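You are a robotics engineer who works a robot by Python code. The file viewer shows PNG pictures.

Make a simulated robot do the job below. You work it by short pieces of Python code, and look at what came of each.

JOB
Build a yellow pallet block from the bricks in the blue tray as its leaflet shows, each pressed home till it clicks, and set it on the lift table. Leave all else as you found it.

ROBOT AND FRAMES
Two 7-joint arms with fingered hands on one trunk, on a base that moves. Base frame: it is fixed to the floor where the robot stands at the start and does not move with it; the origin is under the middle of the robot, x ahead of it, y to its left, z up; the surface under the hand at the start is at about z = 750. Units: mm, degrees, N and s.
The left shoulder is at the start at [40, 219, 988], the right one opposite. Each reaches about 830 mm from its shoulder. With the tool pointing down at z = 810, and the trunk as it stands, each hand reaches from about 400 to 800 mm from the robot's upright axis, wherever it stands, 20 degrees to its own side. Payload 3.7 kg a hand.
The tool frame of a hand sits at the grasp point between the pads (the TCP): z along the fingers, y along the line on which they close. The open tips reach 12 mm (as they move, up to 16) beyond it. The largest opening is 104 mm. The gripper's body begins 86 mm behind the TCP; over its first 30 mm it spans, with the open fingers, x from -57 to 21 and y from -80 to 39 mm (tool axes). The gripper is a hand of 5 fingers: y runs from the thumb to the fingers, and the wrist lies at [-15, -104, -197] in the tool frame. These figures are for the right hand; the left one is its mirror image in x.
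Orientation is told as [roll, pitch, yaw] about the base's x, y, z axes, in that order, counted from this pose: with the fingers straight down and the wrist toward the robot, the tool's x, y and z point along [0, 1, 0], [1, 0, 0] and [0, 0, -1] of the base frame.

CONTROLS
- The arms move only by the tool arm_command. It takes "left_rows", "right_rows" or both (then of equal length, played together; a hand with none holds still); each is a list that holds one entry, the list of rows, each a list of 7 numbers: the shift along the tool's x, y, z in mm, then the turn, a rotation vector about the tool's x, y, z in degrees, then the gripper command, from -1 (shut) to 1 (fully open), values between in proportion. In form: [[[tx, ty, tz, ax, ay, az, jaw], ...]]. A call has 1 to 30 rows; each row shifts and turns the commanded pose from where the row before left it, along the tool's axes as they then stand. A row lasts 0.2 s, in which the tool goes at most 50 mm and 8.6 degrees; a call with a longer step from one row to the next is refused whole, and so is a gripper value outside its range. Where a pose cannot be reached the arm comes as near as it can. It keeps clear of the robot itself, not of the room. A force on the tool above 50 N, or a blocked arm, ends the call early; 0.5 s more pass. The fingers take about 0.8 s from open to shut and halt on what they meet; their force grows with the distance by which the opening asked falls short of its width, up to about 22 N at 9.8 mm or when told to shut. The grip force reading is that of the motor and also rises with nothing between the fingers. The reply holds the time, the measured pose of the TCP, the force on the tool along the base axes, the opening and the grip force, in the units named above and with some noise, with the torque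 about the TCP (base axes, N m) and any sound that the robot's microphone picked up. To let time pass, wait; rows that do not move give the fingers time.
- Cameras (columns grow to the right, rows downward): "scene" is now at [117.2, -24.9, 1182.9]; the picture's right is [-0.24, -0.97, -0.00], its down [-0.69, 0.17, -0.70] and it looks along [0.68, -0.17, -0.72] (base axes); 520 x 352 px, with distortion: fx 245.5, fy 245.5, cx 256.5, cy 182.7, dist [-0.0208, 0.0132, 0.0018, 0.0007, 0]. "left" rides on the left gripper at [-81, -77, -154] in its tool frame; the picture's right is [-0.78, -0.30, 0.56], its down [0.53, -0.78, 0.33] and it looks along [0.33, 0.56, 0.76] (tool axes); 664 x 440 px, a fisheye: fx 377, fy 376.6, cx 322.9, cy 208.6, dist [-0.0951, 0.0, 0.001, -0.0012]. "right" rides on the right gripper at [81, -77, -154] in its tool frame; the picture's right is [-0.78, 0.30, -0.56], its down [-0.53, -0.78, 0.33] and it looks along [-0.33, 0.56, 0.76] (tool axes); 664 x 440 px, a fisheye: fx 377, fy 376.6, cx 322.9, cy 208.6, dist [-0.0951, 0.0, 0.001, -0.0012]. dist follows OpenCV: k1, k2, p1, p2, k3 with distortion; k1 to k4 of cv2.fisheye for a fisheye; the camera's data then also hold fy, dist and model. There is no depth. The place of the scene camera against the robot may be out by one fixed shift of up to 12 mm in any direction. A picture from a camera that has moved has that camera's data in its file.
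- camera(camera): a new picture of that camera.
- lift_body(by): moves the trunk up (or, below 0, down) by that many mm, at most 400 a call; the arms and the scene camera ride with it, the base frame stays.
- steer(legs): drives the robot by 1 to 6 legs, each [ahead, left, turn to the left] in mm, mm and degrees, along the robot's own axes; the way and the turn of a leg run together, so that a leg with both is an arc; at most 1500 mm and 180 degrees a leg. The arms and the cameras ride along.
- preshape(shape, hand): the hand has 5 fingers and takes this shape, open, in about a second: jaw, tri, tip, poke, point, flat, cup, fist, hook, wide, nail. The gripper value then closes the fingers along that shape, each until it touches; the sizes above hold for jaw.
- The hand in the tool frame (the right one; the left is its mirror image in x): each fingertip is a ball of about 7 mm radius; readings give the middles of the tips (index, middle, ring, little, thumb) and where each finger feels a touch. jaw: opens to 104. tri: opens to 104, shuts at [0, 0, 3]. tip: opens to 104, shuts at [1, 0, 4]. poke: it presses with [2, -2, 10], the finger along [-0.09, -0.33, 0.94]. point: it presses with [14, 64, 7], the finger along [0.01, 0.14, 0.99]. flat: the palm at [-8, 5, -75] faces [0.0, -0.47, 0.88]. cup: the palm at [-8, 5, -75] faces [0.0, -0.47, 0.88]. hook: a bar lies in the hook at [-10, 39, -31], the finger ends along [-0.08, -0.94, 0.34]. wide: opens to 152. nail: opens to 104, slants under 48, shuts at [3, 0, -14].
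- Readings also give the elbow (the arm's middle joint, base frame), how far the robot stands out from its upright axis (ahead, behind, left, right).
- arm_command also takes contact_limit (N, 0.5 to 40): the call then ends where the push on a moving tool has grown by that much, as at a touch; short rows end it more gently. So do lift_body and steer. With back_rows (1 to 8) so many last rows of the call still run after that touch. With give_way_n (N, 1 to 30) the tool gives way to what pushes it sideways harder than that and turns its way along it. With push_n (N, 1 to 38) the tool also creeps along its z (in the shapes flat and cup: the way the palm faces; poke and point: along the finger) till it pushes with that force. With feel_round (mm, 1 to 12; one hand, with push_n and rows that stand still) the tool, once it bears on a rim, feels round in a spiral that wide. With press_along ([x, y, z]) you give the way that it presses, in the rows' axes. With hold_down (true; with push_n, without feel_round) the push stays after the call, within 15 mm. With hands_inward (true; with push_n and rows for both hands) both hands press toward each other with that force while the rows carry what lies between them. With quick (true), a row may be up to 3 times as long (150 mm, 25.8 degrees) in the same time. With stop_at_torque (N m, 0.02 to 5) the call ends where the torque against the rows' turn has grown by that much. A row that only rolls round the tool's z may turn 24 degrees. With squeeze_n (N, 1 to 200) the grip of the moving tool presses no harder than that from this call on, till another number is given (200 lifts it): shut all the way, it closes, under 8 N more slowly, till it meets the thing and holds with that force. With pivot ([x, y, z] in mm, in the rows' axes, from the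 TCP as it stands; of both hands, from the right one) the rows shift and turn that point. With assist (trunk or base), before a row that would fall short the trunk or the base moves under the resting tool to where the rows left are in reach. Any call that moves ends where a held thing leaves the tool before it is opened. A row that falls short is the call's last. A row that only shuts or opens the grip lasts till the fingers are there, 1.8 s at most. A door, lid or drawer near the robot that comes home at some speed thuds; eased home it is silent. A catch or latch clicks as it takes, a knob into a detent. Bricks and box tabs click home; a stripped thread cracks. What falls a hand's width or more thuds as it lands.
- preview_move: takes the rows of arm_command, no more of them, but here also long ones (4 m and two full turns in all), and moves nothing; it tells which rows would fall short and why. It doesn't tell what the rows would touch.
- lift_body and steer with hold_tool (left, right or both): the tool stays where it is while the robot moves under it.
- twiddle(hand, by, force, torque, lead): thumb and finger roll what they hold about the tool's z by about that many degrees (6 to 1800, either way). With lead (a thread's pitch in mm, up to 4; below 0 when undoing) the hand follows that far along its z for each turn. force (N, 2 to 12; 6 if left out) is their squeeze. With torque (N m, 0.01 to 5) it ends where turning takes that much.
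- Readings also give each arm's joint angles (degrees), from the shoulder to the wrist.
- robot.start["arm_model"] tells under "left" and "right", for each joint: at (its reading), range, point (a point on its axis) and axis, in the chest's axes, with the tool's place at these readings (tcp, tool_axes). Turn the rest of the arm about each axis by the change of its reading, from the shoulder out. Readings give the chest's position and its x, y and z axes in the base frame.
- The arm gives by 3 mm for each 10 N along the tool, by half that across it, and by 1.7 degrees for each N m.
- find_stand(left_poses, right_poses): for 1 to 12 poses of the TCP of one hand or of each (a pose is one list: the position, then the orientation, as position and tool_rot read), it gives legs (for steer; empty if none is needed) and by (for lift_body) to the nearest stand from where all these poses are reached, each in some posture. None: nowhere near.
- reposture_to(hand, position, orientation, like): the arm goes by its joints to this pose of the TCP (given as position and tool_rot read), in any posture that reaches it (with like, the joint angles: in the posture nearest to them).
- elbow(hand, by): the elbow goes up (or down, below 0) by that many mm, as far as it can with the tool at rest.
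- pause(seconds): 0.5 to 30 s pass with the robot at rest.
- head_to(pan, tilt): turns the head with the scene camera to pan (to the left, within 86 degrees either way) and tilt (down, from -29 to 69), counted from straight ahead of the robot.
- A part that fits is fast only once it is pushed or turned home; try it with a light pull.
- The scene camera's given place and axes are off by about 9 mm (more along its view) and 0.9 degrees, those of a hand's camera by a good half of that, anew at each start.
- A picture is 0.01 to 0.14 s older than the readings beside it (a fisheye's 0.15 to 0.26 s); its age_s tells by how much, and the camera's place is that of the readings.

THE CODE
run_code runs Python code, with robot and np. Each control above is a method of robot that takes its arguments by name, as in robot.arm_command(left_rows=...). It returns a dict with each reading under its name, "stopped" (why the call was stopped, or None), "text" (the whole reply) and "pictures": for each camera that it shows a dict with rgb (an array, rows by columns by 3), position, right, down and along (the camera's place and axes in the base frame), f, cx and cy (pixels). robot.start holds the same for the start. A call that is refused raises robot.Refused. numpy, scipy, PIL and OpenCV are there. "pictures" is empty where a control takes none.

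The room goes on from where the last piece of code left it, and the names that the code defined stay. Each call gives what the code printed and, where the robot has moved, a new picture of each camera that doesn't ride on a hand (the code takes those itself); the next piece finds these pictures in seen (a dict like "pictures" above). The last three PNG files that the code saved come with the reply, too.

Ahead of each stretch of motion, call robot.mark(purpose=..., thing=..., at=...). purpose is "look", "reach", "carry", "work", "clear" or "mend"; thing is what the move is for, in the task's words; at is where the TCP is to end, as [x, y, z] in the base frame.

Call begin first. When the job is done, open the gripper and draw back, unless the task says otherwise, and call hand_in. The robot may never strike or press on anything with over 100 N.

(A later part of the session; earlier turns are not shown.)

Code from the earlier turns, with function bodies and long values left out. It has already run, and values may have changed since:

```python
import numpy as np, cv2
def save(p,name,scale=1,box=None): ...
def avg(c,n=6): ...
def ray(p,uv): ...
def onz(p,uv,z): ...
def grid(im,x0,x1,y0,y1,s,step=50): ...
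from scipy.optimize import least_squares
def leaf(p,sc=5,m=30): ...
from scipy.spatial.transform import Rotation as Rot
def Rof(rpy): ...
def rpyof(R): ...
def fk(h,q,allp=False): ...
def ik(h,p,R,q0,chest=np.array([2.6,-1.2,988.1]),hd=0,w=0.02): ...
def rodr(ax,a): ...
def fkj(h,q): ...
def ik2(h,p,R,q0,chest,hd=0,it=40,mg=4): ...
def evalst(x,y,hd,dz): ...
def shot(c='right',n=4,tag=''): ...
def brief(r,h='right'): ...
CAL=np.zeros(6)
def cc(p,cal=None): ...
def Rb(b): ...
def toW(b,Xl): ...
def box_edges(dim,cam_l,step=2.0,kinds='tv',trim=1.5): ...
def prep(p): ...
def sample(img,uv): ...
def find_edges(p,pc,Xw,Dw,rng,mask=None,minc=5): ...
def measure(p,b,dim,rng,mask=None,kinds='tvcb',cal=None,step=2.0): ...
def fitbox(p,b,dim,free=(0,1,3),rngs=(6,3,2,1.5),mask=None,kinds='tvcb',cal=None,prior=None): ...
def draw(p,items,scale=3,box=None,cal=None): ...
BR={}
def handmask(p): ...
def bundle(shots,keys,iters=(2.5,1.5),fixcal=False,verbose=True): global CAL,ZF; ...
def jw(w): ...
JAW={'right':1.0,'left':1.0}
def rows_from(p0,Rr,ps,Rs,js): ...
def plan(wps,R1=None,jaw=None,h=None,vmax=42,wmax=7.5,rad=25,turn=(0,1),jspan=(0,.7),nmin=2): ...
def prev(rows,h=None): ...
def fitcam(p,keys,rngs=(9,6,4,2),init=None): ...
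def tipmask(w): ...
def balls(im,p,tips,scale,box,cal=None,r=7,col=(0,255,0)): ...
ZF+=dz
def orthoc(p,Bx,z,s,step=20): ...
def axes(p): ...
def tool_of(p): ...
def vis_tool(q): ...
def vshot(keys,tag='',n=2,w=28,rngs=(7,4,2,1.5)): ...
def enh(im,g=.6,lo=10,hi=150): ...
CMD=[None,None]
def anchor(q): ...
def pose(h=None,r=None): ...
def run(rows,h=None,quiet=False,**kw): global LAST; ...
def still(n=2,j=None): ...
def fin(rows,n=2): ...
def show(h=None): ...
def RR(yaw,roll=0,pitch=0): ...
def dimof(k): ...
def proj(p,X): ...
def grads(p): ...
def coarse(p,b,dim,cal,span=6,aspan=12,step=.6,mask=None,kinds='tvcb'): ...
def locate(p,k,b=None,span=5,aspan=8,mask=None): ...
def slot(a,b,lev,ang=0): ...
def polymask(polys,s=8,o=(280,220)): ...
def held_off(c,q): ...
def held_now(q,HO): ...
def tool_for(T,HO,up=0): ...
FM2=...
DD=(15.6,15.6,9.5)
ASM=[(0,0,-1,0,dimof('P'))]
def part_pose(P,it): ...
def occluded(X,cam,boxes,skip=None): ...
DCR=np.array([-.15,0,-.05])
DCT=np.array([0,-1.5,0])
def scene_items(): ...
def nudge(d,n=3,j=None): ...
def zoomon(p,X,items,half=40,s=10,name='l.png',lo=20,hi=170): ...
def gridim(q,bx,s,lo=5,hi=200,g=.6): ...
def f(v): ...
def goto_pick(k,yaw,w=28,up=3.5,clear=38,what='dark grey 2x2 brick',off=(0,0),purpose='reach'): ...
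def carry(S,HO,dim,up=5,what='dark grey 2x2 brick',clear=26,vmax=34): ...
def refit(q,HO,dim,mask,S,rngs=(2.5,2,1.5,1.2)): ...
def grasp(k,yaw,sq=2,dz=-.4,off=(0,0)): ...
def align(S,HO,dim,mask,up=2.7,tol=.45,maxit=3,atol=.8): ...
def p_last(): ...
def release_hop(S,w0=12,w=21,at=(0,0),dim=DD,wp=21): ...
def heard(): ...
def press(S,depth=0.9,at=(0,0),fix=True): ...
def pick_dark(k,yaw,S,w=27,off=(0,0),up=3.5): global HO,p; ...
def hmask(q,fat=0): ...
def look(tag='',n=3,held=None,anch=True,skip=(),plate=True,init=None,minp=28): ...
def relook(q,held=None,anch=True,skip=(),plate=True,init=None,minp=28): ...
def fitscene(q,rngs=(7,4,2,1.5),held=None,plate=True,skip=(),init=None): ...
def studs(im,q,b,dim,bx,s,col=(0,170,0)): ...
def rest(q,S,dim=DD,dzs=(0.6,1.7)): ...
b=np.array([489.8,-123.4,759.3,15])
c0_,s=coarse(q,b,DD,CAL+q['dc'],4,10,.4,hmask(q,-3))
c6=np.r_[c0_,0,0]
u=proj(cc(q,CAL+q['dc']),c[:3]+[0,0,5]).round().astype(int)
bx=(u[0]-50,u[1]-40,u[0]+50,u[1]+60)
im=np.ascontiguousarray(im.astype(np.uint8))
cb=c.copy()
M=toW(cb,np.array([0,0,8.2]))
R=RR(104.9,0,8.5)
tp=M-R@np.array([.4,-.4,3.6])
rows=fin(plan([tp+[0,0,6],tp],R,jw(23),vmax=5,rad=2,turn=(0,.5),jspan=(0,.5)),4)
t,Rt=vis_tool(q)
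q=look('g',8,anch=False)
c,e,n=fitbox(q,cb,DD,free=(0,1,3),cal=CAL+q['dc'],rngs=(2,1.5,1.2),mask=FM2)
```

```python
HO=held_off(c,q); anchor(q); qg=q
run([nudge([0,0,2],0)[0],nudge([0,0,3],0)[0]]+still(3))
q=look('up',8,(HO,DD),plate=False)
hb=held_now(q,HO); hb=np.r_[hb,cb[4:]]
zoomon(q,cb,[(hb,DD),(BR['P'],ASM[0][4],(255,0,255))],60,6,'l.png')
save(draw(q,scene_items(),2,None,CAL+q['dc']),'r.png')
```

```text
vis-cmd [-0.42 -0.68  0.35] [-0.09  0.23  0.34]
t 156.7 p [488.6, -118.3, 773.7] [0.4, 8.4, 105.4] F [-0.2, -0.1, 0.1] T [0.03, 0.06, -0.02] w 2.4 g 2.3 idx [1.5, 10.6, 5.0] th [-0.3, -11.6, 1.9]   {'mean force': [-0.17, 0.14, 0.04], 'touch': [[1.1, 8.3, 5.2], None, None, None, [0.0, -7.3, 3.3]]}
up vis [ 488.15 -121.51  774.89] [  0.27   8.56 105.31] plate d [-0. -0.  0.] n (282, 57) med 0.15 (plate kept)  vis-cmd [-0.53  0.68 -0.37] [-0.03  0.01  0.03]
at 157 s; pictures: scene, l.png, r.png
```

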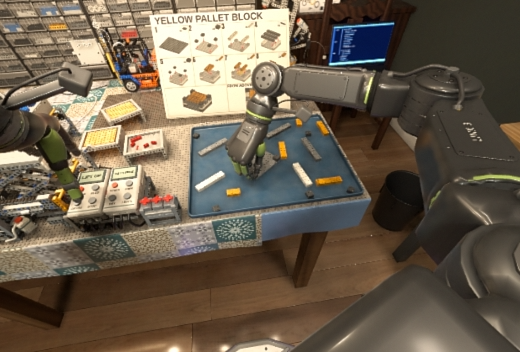

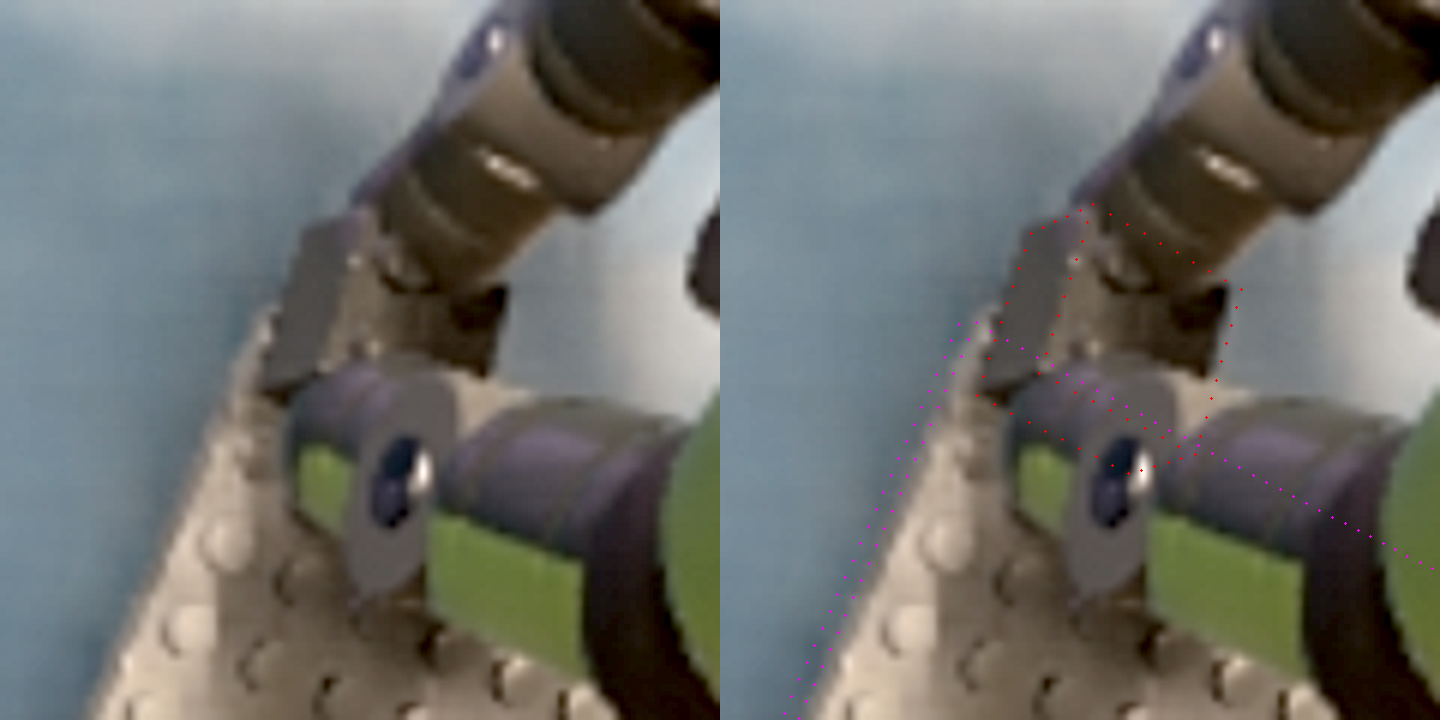

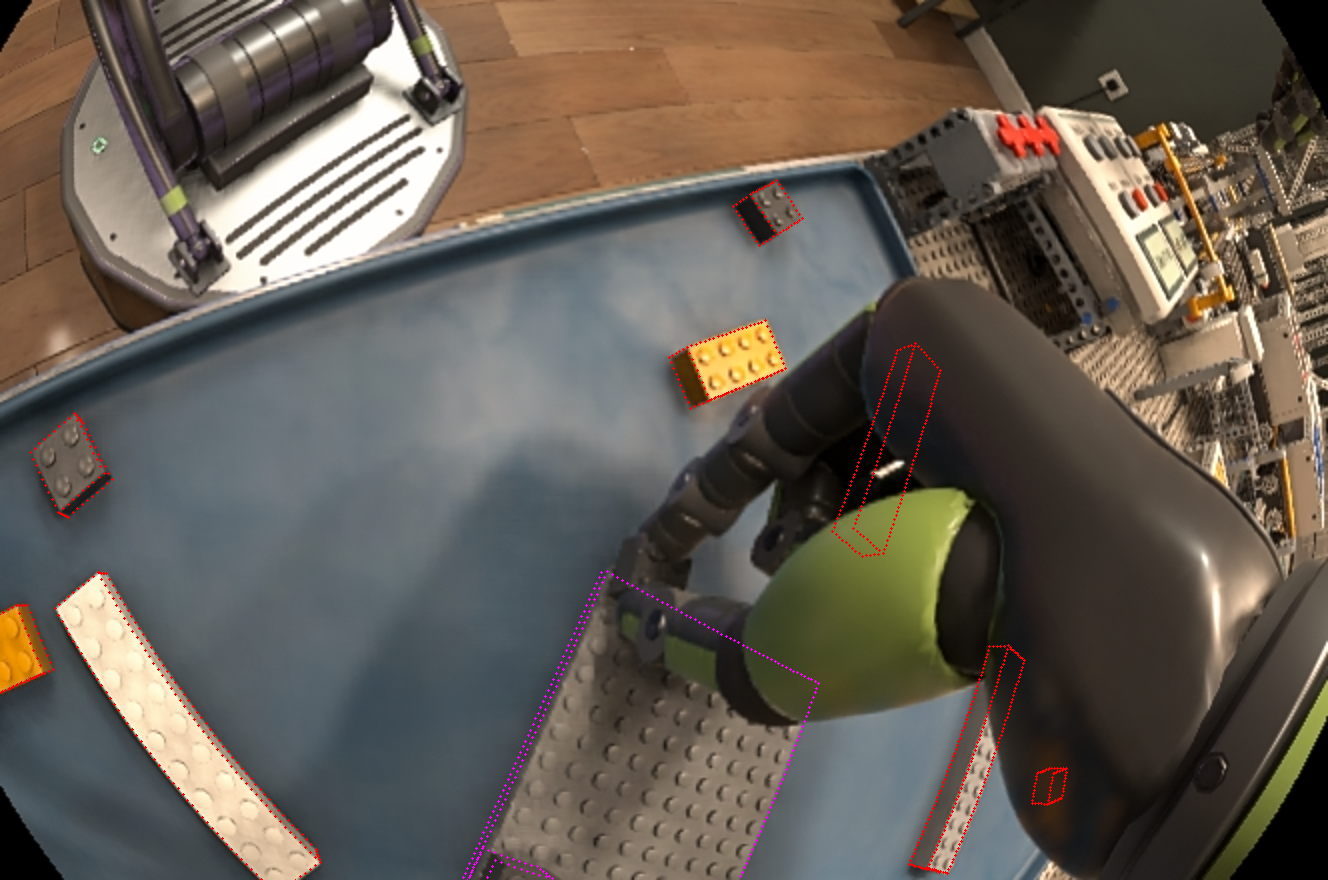

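```python
hb=held_now(q,HO); piv=hb[:3].copy()
R1=RR(105.3,0,8.5+16); Rd=R1@CMD[1].T
ps=[];Rs=[]
rv=Rot.from_matrix(Rd).as_rotvec()
for f in (.2,.45,.7,.9,1):
    Rk=Rot.from_rotvec(rv*f).as_matrix(); ps.append(piv+Rk@(CMD[0]-piv)+[0,0,.5*f]); Rs.append(Rk@CMD[1])
rows=fin(rows_from(CMD[0],CMD[1],ps,Rs,[-1]*5),4); prev(rows)
run(rows)
q=look('pry',8,(HO,DD),plate=False)
hb=held_now(q,HO); hb=np.r_[hb[:3],16,cb[4]-16,0]
zoomon(q,hb,[(hb,DD),(BR['P'],ASM[0][4],(255,0,255))],60,6,'l.png')
save(draw(q,scene_items(),2,None,CAL+q['dc']),'r.png')
```

```text
preview: every row is in reach
right fingertips at the last pose, as now bent (base frame): [[485.0, -109.0, 765.0], [491.0, -96.0, 821.0], [507.0, -91.0, 830.0], [518.0, -88.0, 835.0], [491.0, -126.0, 776.0]]
t 158.6 p [489.6, -114.8, 774.7] [-0.2, 24.6, 105.1] F [-0.2, 0.7, 5.7] T [0.0, -0.01, 0.0] w 2.5 g 2.0 idx [1.8, 6.6, 3.7] th [-0.7, -6.8, 1.3]   {'mean force': [-0.25, 0.75, 2.75]}
pry vis [ 487.87 -118.34  775.81] [ -0.33  24.56 105.12] plate d [ 0.  0. -0.] n (310, 55) med 0.12 (plate kept)  vis-cmd [0.59 0.21 1.46] [ 0.03 -0.31 -0.04]
at 159 s; pictures: scene, l.png, r.png
```

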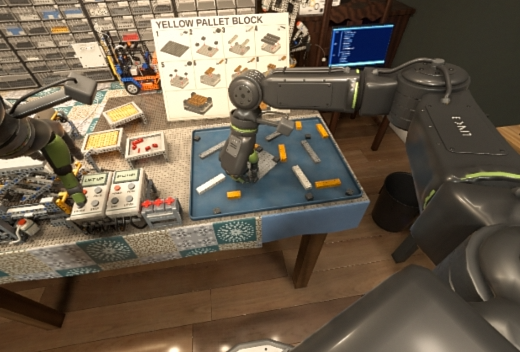

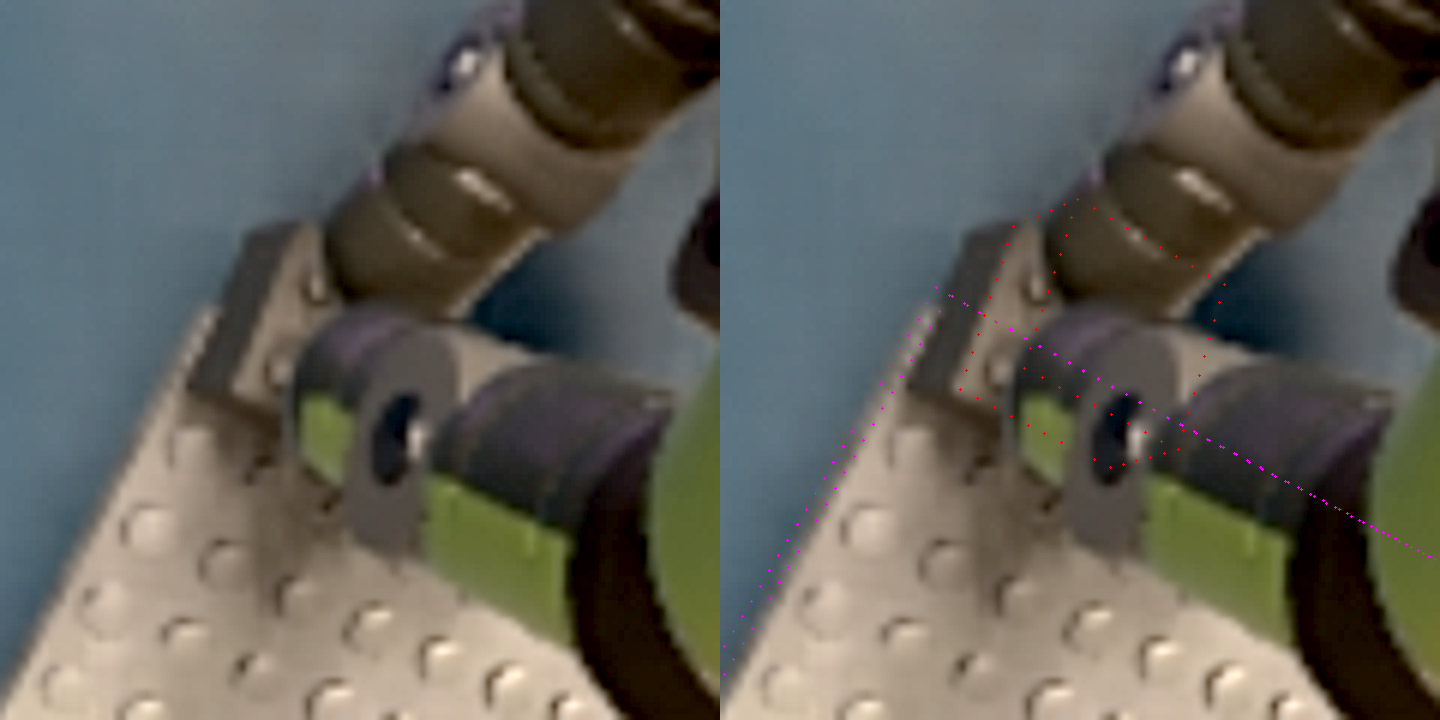

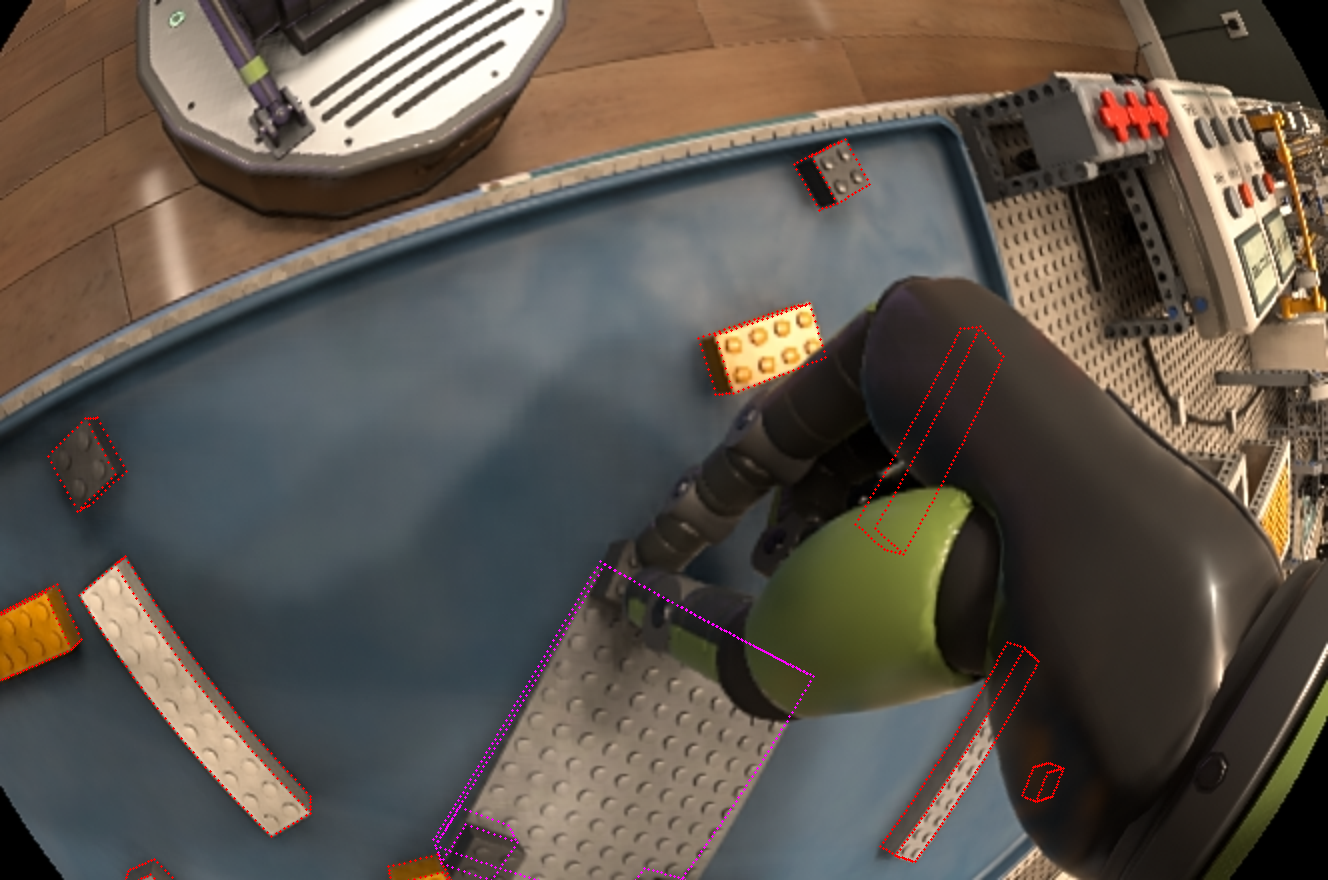

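```python
mk=hmask(q,0); cal=CAL+q['dc']
best=[]
P0=BR['P']
for r in np.arange(0,-16,-2.):
    Pr=np.r_[P0,r,0]; Pr[:3]=toW(P0,np.array([0,47.9,0.]))-Rb(Pr)@np.array([0,47.9,0])
    c_,s=coarse(q,Pr,ASM[0][4],cal,3,2,.5,mk,'tc'); best.append((s,c_)); print(r,round(s,2),c_.round(1))
Pt=max(best,key=lambda x:x[0])[1]
Pt,e,n=fitbox(q,Pt,ASM[0][4],free=(0,1,2,3,4,5),cal=cal,rngs=(3,2,1.5),mask=mk,kinds='tc',prior=np.array([0,0,.1,0,.01,.1])); print(Pt.round(2),e,n)
best=[]
for r in np.arange(-6,-32,-3.):
    bb=np.r_[toW(Pt,np.array([-32,47.8,3.15])),Pt[3],r,0]
    c_,s=coarse(q,bb,DD,cal,1.5,4,.3,hmask(q,-3)); best.append((s,c_)); print(r,round(s,2),c_.round(1))
cb2=max(best,key=lambda x:x[0])[1]
bx=(200,250,400,440)
im=np.ascontiguousarray(enh(draw(q,[(cb2,DD),(Pt,ASM[0][4],(255,0,255))],6,bx,cal),.7,20,170).astype(np.uint8)); studs(im,q,Pt,ASM[0][4],bx,6); save(im,'l.png')
s_=avg('scene',6); save(s_,'r.png',8,(205,130,305,200))
```

```text
0.0 4.85 [ 534.4 -164.2  755.6   16.8    0.     0. ]
-2.0 5.67 [ 533.9 -163.2  757.3   16.8   -2.     0. ]
-4.0 6.18 [ 533.4 -164.1  758.9   16.8   -4.     0. ]
-6.0 6.08 [ 531.9 -164.   760.6   16.8   -6.     0. ]
-8.0 5.65 [ 529.3 -158.8  762.3   14.2   -8.     0. ]
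-10.0 5.02 [ 529.7 -162.5  763.9   13.4  -10.     0. ]
-12.0 4.64 [ 529.2 -162.2  765.6   14.2  -12.     0. ]
-14.0 4.33 [ 528.6 -162.4  767.2   13.4  -14.     0. ]
[ 533.01 -163.5   758.84   17.2    -3.62    0.2 ] 0.0664323050774752 75
-6.0 4.65 [ 488.3 -126.3  759.1   17.2   -6.     0. ]
-9.0 4.98 [ 488.  -125.7  759.1   17.2   -9.     0. ]
-12.0 5.46 [ 488.  -126.   759.1   17.2  -12.     0. ]
-15.0 5.72 [ 488.  -126.3  759.1   17.2  -15.     0. ]
-18.0 5.69 [ 488.3 -126.3  759.1   17.2  -18.     0. ]
-21.0 5.73 [ 488.6 -126.9  759.1   17.2  -21.     0. ]
-24.0 5.37 [ 488.6 -127.2  759.1   17.2  -24.     0. ]
-27.0 5.07 [ 488.6 -126.6  759.1   17.2  -27.     0. ]
-30.0 4.88 [ 488.6 -126.9  759.1   17.2  -30.     0. ]
at 159 s; pictures: l.png, r.png
```

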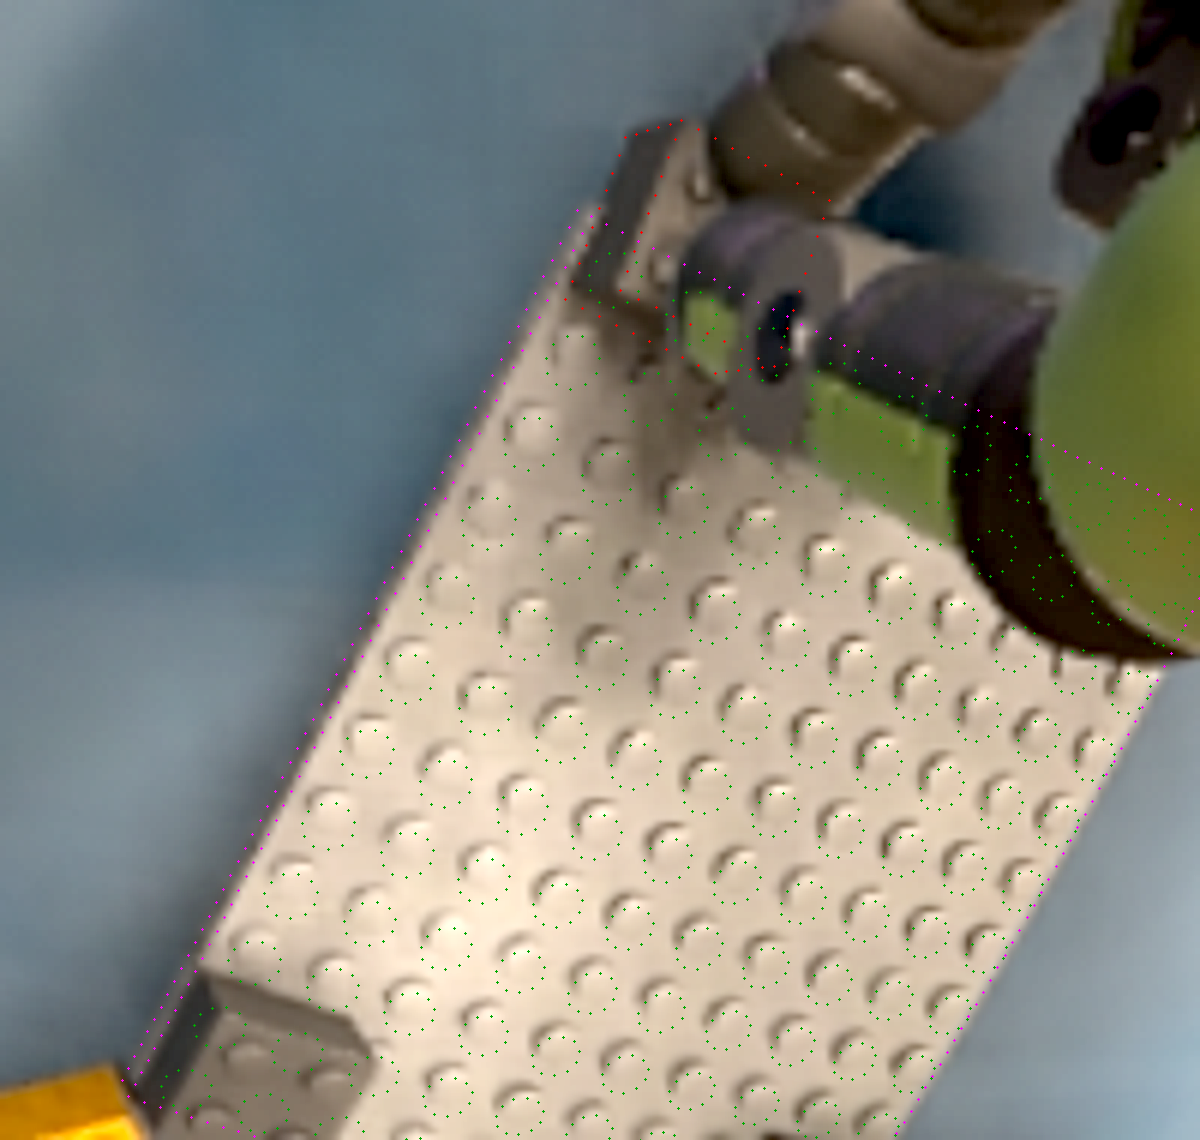

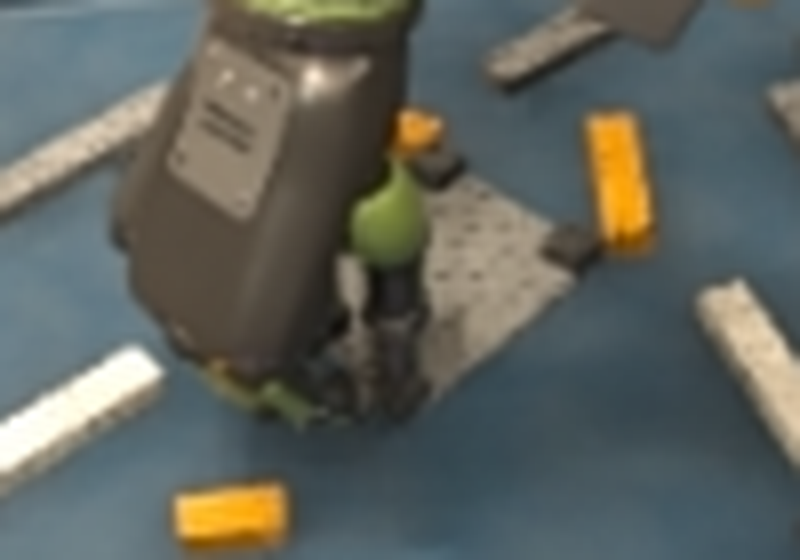

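```python
CMD[0]=CMD[0]-np.array([.59,.21,1.46])
BR['P']=np.array([533.0,-163.5,ZF,17.2])
P=BR['P']
R=RR(107,0,-7); w=30
Xi=toW(P,np.array([-32,54,0.])); Xi[2]=768.5+9
ID2=np.array([.8,22.3,12.1]); tp=Xi-R@ID2
robot.mark(purpose='mend',thing='jammed dark grey 2x2 brick',at=[round(x) for x in tp-[0,0,9]])
r1=[nudge([0,0,2],0,-1)[0],nudge([0,0,3],0,-1)[0],nudge([0,0,5],0,-1)[0]]
sv=[CMD[0].copy(),CMD[1].copy()]
CMD[0]=CMD[0]+[0,0,10]
r2=plan([CMD[0]+[0,-3,5],tp],R,jw(w),turn=(0,1),jspan=(.1,.6),wmax=7,rad=3)
CMD[0],CMD[1]=sv
prev(r1+r2); run(fin(r1+r2,4))
q=look('over',8)
bb=np.r_[toW(BR['P'],np.array([-32,47.8,3.15])),BR['P'][3],-12,0]
c_,s=coarse(q,bb,DD,CAL+q['dc'],2.4,6,.4,hmask(q,-3))
cb,e,n=fitbox(q,c_,DD,free=(0,1,2,3,4,5),cal=CAL+q['dc'],rngs=(3,2,1.5,1.2),mask=hmask(q,-3),prior=np.array([0,0,.3,0,.02,.02])); print(cb.round(2),e,n)
print('in plate',(Rb(BR['P']).T@(cb[:3]-BR['P'][:3])).round(2))
u=proj(cc(q,CAL+q['dc']),cb[:3]+[0,0,5]).round().astype(int); bx=(u[0]-50,u[1]-40,u[0]+50,u[1]+60)
im=enh(draw(q,[(cb,DD),(BR['P'],ASM[0][4],(255,0,255))],9,bx,CAL+q['dc']),.7,20,170); im=np.ascontiguousarray(im.astype(np.uint8))
studs(im,q,BR['P'],ASM[0][4],bx,9); save(im,'l.png'); save(draw(q,scene_items(),2,None,CAL+q['dc']),'r.png')
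```

```text
preview: every row is in reach
right fingertips at the last pose, as now bent (base frame): [[491.0, -135.0, 783.0], [505.0, -148.0, 836.0], [523.0, -146.0, 844.0], [534.0, -145.0, 848.0], [497.0, -147.0, 783.0]]
t 162.1 p [495.6, -140.5, 785.9] [0.4, -7.0, 107.0] F [-0.4, 0.3, 0.2] T [0.03, 0.07, 0.0] w 29.0 g 0.1 idx [0.3, 22.4, 4.2] th [0.1, -22.9, 2.8]   {'mean force': [0.52, -0.15, -0.01]}
over vis [ 494.21 -143.53  786.94] [ -0.03  -6.72 106.95] plate d [-0.44 -5.26 -3.47] n (312, 58) med 0.18   vis-cmd [0.07 0.19 0.15] [-0.26 -0.11 -0.05]
[ 488.35 -127.31  758.82   16.76  -13.32   -1.04] 0.20480818713389903 49
in plate [-33.11  50.76   3.22]
at 162 s; pictures: scene, l.png, r.png
```

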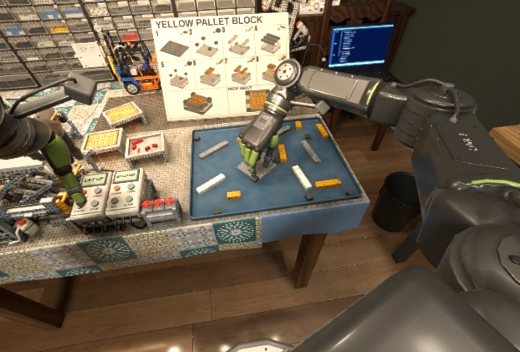

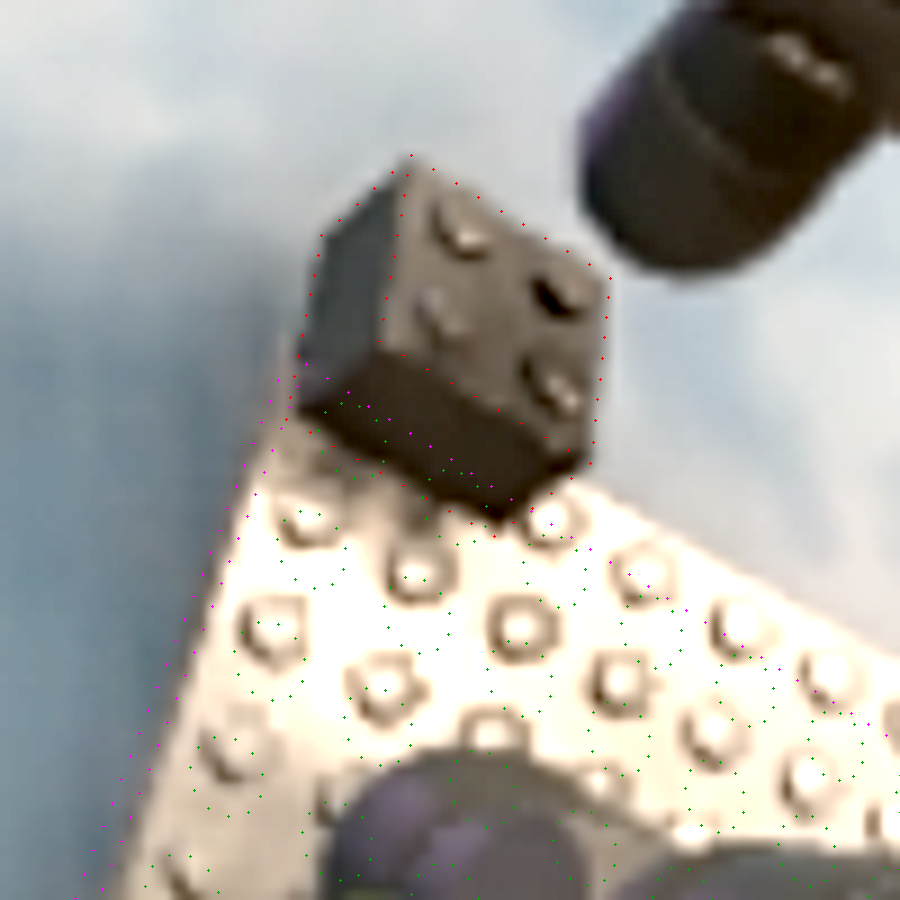

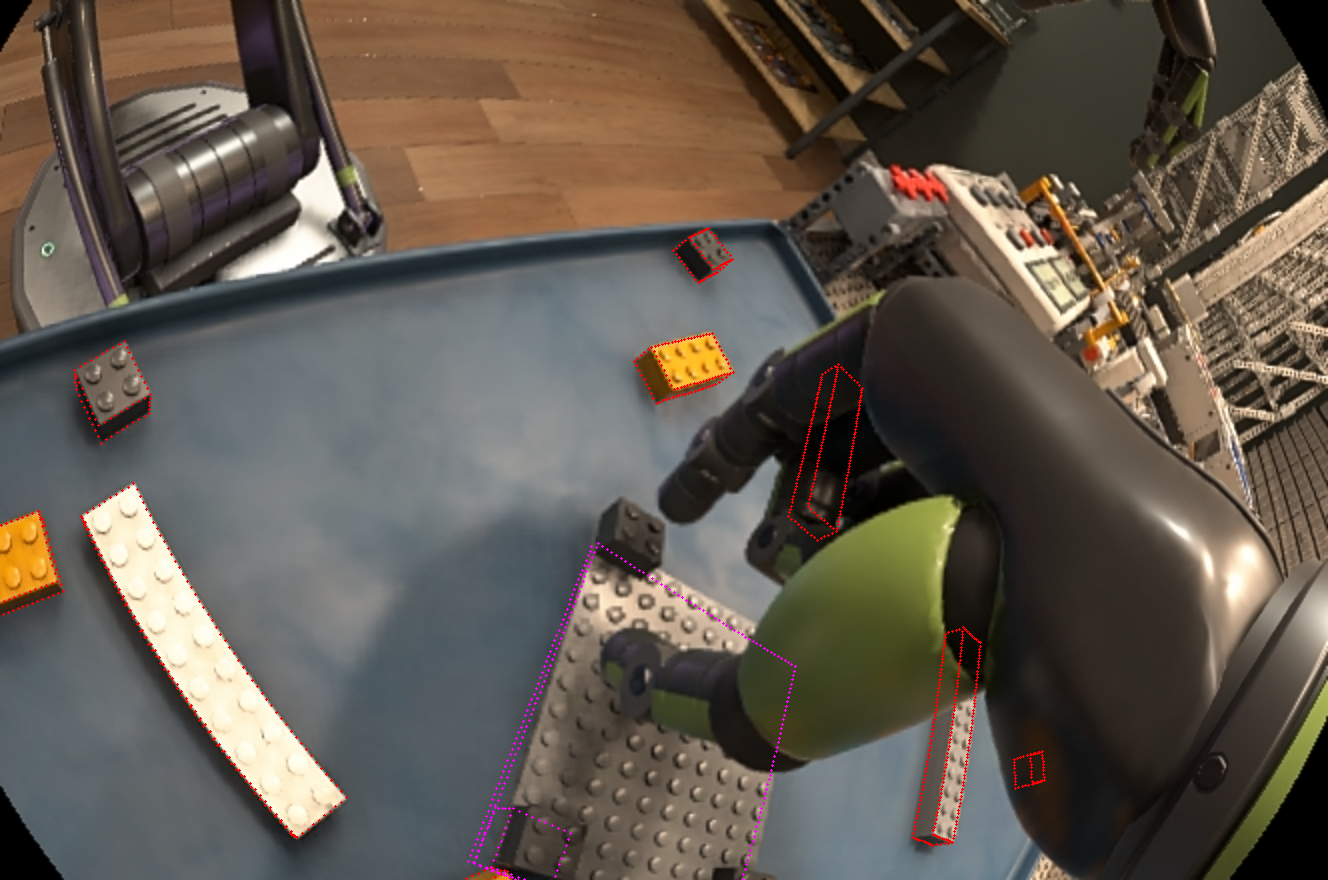

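```python
def platefit(q,P0,span=2.5,aspan=2.5,fat=0):
    cal=CAL+q['dc']; mk=hmask(q,fat)
    c_,s=coarse(q,np.array(P0[:4],float),ASM[0][4],cal,span,aspan,.4,mk,'tc')
    c_,e,n=fitbox(q,c_,ASM[0][4],cal=cal,rngs=(1.5,1.2),mask=mk,kinds='tc',prior=np.array([.1,.1,.1])); print('plate',c_.round(2),'s %.1f e %.2f n %d'%(s,e,n)); return c_
BR['P']=platefit(q,[533.0,-163.5,ZF,17.2])
print('in plate',(Rb(BR['P']).T@(cb[:3]-BR['P'][:3])).round(2))
bx=(220,230,420,440)
im=np.ascontiguousarray(enh(draw(q,[(cb,DD)]+scene_items(),5,bx,CAL+q['dc']),.9,20,240).astype(np.uint8)); studs(im,q,BR['P'],ASM[0][4],bx,5); save(im,'l.png')
```

```text
plate [ 533.17 -163.53  755.6    17.5 ] s 7.4 e 0.16 n 83
in plate [-31.86  48.02   3.22]
at 162 s; pictures: l.png
```

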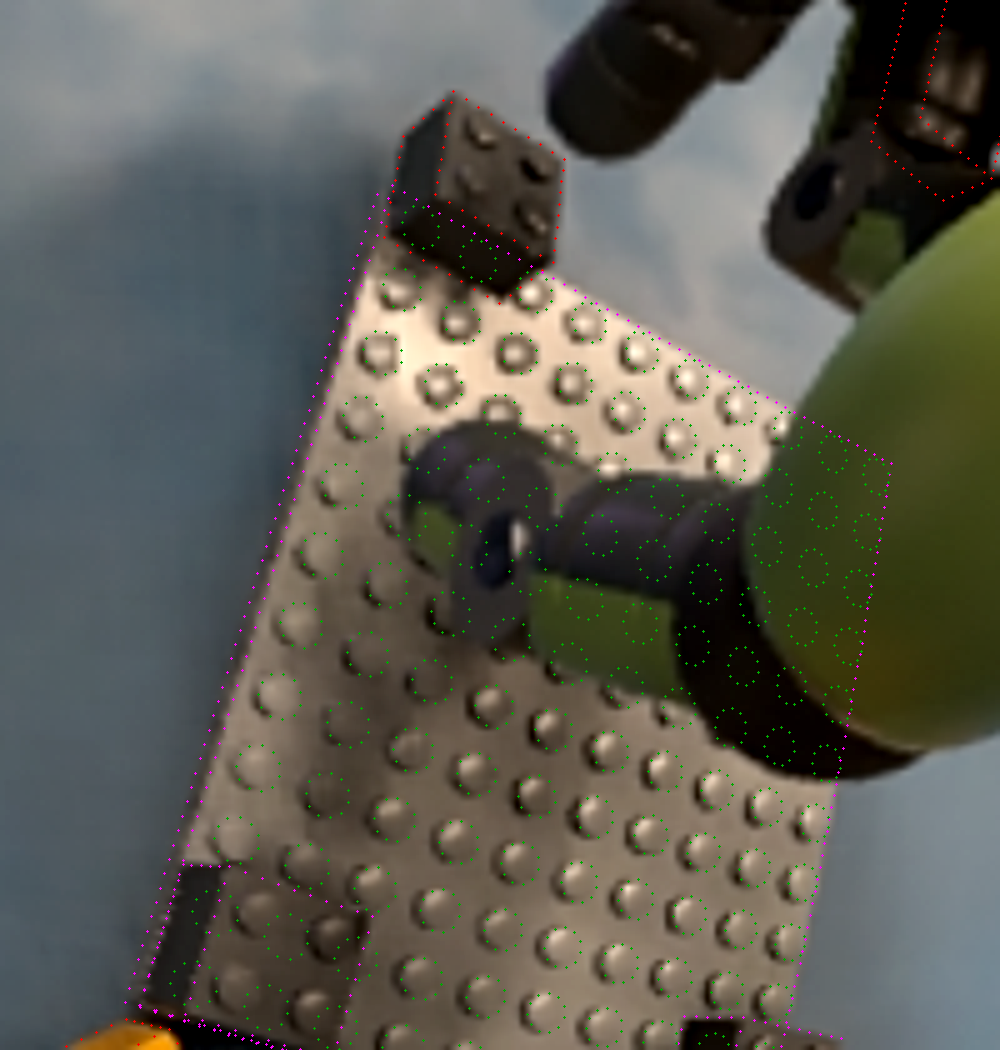

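```python
P=BR['P']; yw=P[3]+90
ic=np.array([.4,22.4,4.2]); tc=np.array([.1,-22.9,2.9])
R1=RR(yw,0,-12.4)
Ci=toW(P,np.array([-31.4,55,0.])); Ci[2]=769.5+7.8
t1=Ci-R1@ic; Ct=t1+R1@tc; print('thumb low',Ct[2]-8.4)
R2=RR(yw,0,-8.6); t2=Ct-[0,0,1.2]-R2@tc; print('index low',(t2+R2@ic)[2]-7.8, (Rb(P).T@(t2+R2@ic-P[:3])).round(1))
robot.mark(purpose='mend',thing='jammed dark grey 2x2 brick',at=[round(x) for x in t2])
r1=plan([t1+[0,0,5],t1+[0,0,.5]],R1,vmax=4,rad=2,turn=(0,.6))
sv=[CMD[0].copy(),CMD[1].copy()]
CMD[0],CMD[1]=t1+[0,0,.5],R1
r2=plan([t1-[0,0,.8],t2],R2,vmax=1.2,wmax=1.3,rad=.5,turn=(.2,1),nmin=5)
CMD[0],CMD[1]=sv
run(fin(r1+still(1)+r2,4))
q=look('pry',8,anch=False,plate=False)
BR['P']=platefit(q,BR['P'])
c,e,n=fitbox(q,np.r_[cb[:4],-19,0],DD,free=(0,1,2,3,4,5),cal=CAL+q['dc'],rngs=(3,2,1.5,1.2),mask=hmask(q,-1),prior=np.array([0,0,.3,0,.02,.05])); print(c.round(2),e,n)
zoomon(q,c,[(c,DD),(BR['P'],ASM[0][4],(255,0,255))],50,7,'l.png',20,220)
```

```text
thumb low 760.4421636411665
index low 765.3307314038054 [-31.4  55.5  17.5]
t 165.0 p [494.3, -139.8, 774.0] [0.2, -8.9, 107.2] F [1.1, 0.6, 1.0] T [0.02, -0.01, -0.01] w 29.9 g 0.0 idx [-0.3, 23.6, 4.1] th [0.1, -22.9, 2.8]   {'mean force': [0.4, 0.09, 0.42]}
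pry vis [ 496.43 -137.41  775.39] [  0.87  -7.55 107.38] plate d [ 0. -0.  0.] n (205, 41) med 0.31 (plate kept)
plate [ 536.37 -160.75  755.6    18.16] s 3.9 e 0.20 n 59
[ 489.25 -125.93  758.77   17.81  -22.46   -2.94] 0.15089676792513637 18
at 165 s; pictures: scene, l.png
```

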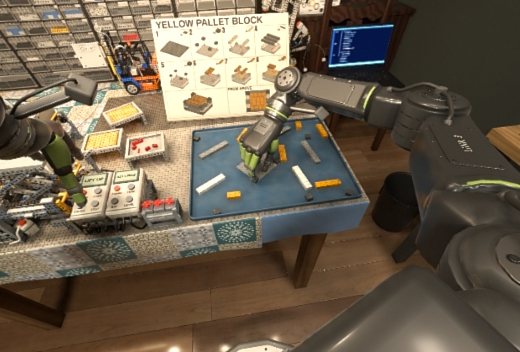

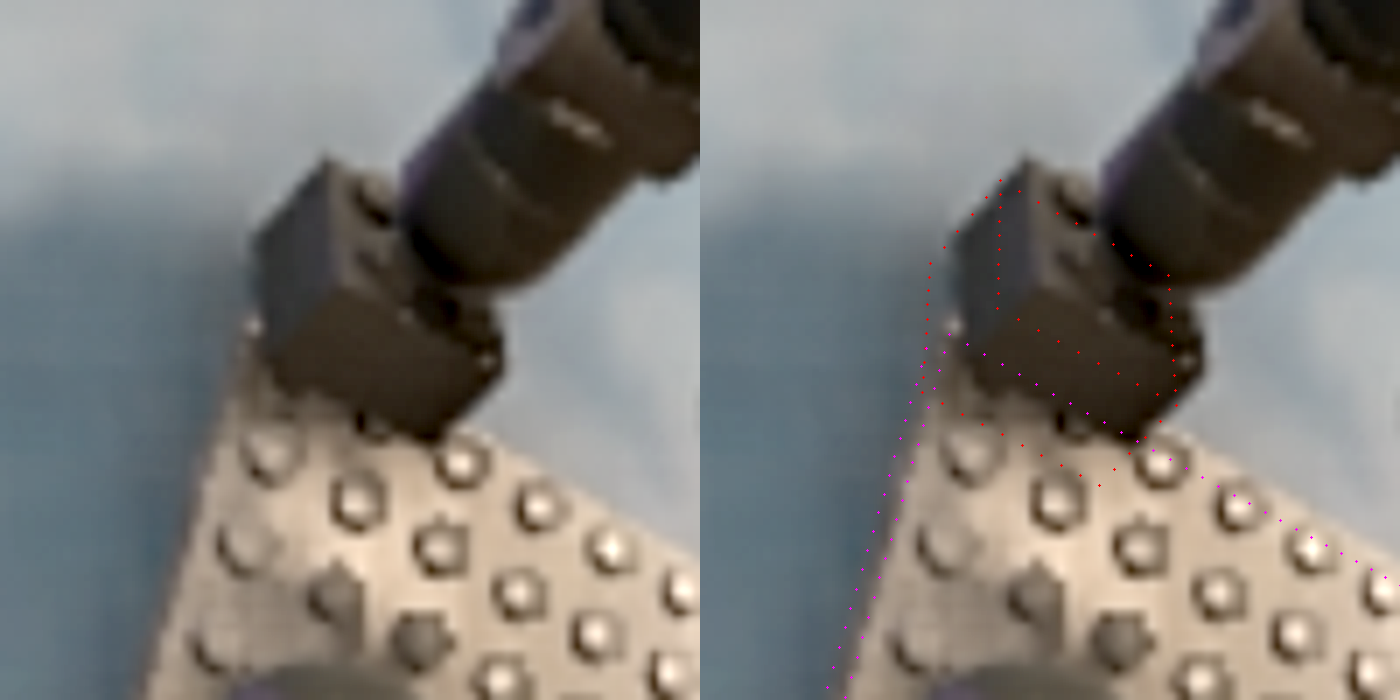

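```python
BR['P']=np.array([533.17,-163.53,ZF,17.5])
print(q['dc'].round(2),DCR,DCT,CMD[0])
res=[]
t0,_=vis_tool(q)
for k in range(6):
    init=np.r_[DCR,DCT]+(np.r_[0,0,0,np.random.randn(3)*1.0] if k else 0)
    P_=fitscene(q,rngs=(4,2.5,1.5,1.2),plate=True,init=init); t,R=vis_tool(q); print(t.round(2),rpyof(R).round(2),P_.round(2),q['nobs'],round(q['med'],2)); res.append((q['med'],q['dc'].copy(),P_))
m,dc,P_=min(res,key=lambda x:x[0]); q['dc']=dc
save(draw(q,scene_items(),2,None,CAL+q['dc']),'r.png')
```

```text
[-0.78 -1.24 -0.09  3.85 -4.69 -0.53] [-0.15  0.   -0.05] [ 0.  -1.5  0. ] [ 493.78220129 -141.6741002   773.93386459]
[ 496.92 -137.27  775.34] [  1.08  -7.63 107.51] [ 532.86 -164.25  755.6    19.41] (170, 32) 0.3
[ 495.72 -137.82  774.11] [  0.26  -8.45 106.92] [ 530.84 -165.24  755.6    17.41] (172, 38) 0.18
[ 495.9  -137.69  772.66] [ -0.21  -8.51 107.58] [ 529.21 -161.95  755.6    18.66] (153, 37) 0.16
[ 496.22 -137.21  774.29] [  0.41  -8.91 106.77] [ 530.88 -165.71  755.6    18.1 ] (143, 36) 0.18
[ 495.95 -137.66  774.5 ] [  0.49  -7.91 107.14] [ 531.63 -164.7   755.6    17.8 ] (171, 39) 0.19
[ 495.74 -137.87  774.1 ] [  0.28  -8.46 106.91] [ 531.08 -165.22  755.6    17.23] (175, 38) 0.19
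at 165 s; pictures: r.png
```

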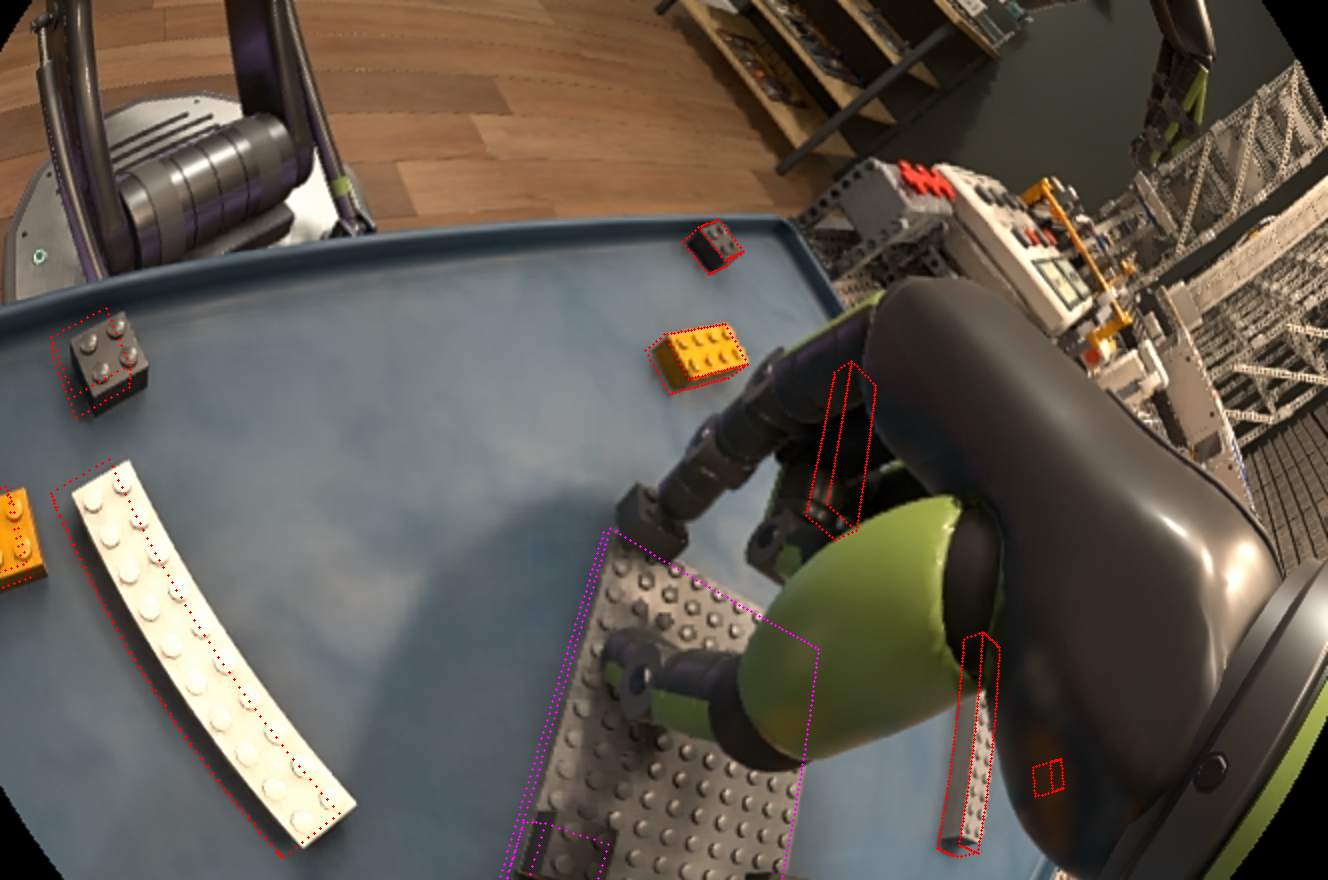

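```python
def dc_from(q,t,R):
    q2=dict(q)
    def f(v):
        q2['dc']=v; tt,RR_=vis_tool(q2); return np.r_[tt-t,np.degrees(Rot.from_matrix(RR_@R.T).as_rotvec())*3]
    return least_squares(f,np.r_[DCR,DCT]).x
def relook(q,held=None,anch=True,skip=(),plate=True,init=None,minp=28):
    res=[]
    inits=[(np.r_[DCR,DCT],(7,4,2,1.5)),(dc_from(q,CMD[0],CMD[1]),(5,3,2,1.5))] if init is None else [(init,(4,2,1.5))]
    for i_,rg in inits:
        P=fitscene(q,rngs=rg,held=held,skip=skip,plate=plate,init=i_); res.append(((sum(q['nobs']))/(q['med']+.15),q['dc'].copy(),P.copy(),q['nobs'],q['med']))
    _,q['dc'],P,q['nobs'],q['med']=max(res,key=lambda x:x[0]); q['P']=P
    t,R=vis_tool(q); q['vt']=t; q['vR']=R
    d=(P-BR['P'])[[0,1,3]]
    print(q['tag'],'vis',t.round(2),rpyof(R).round(2),'plate d',d.round(2),'n',q['nobs'],'med %.2f'%q['med'],end=' ')
    if q['nobs'][1]>=minp and plate: BR['P']=P
    else: print('(plate kept)',end='')
    if anch: anchor(q)
    else: print()
    return q
q=relook(q,anch=False)
BR['P']=platefit(q,BR['P'])
best=[]
for r in np.arange(-20,-48,-3.):
    bb=np.r_[toW(BR['P'],np.array([-32,49,4.])),BR['P'][3],r,0]; bb[2]=ZF+7.8*np.sin(np.radians(-r))
    c_,s=coarse(q,bb,DD,CAL+q['dc'],3,6,.4,hmask(q,-3)); best.append((s,c_))
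c=max(best,key=lambda x:x[0])[1]
c,e,n=fitbox(q,c,DD,free=(0,1,2,3,4,5),cal=CAL+q['dc'],rngs=(2,1.5,1.2),mask=hmask(q,-3),prior=np.array([0,0,.5,0,.02,.05])); print(c.round(2),e,n,'in plate',(Rb(BR['P']).T@(c[:3]-BR['P'][:3])).round(2))
zoomon(q,c,[(c,DD),(BR['P'],ASM[0][4],(255,0,255))],50,7,'l.png',20,220)
t,R=vis_tool(q)
for i in (0,4): print('tip in plate',(Rb(BR['P']).T@(t+R@q['ft'][i]-BR['P'][:3])).round(2))
```

```text
pry vis [ 494.36 -142.45  774.68] [ -0.05  -8.6  107.29] plate d [-0.08  0.05 -0.02] n (278, 105) med 0.17 
plate [ 533.1  -163.53  755.6    17.73] s 5.9 e 0.21 n 73
[ 487.7  -126.96  758.65   19.94  -22.72   -1.39] 0.2275040465048882 40 in plate [-32.11  48.66   3.05]
tip in plate [-30.    55.82  18.55]
tip in plate [-30.75   9.66  12.88]
at 165 s; pictures: l.png
```

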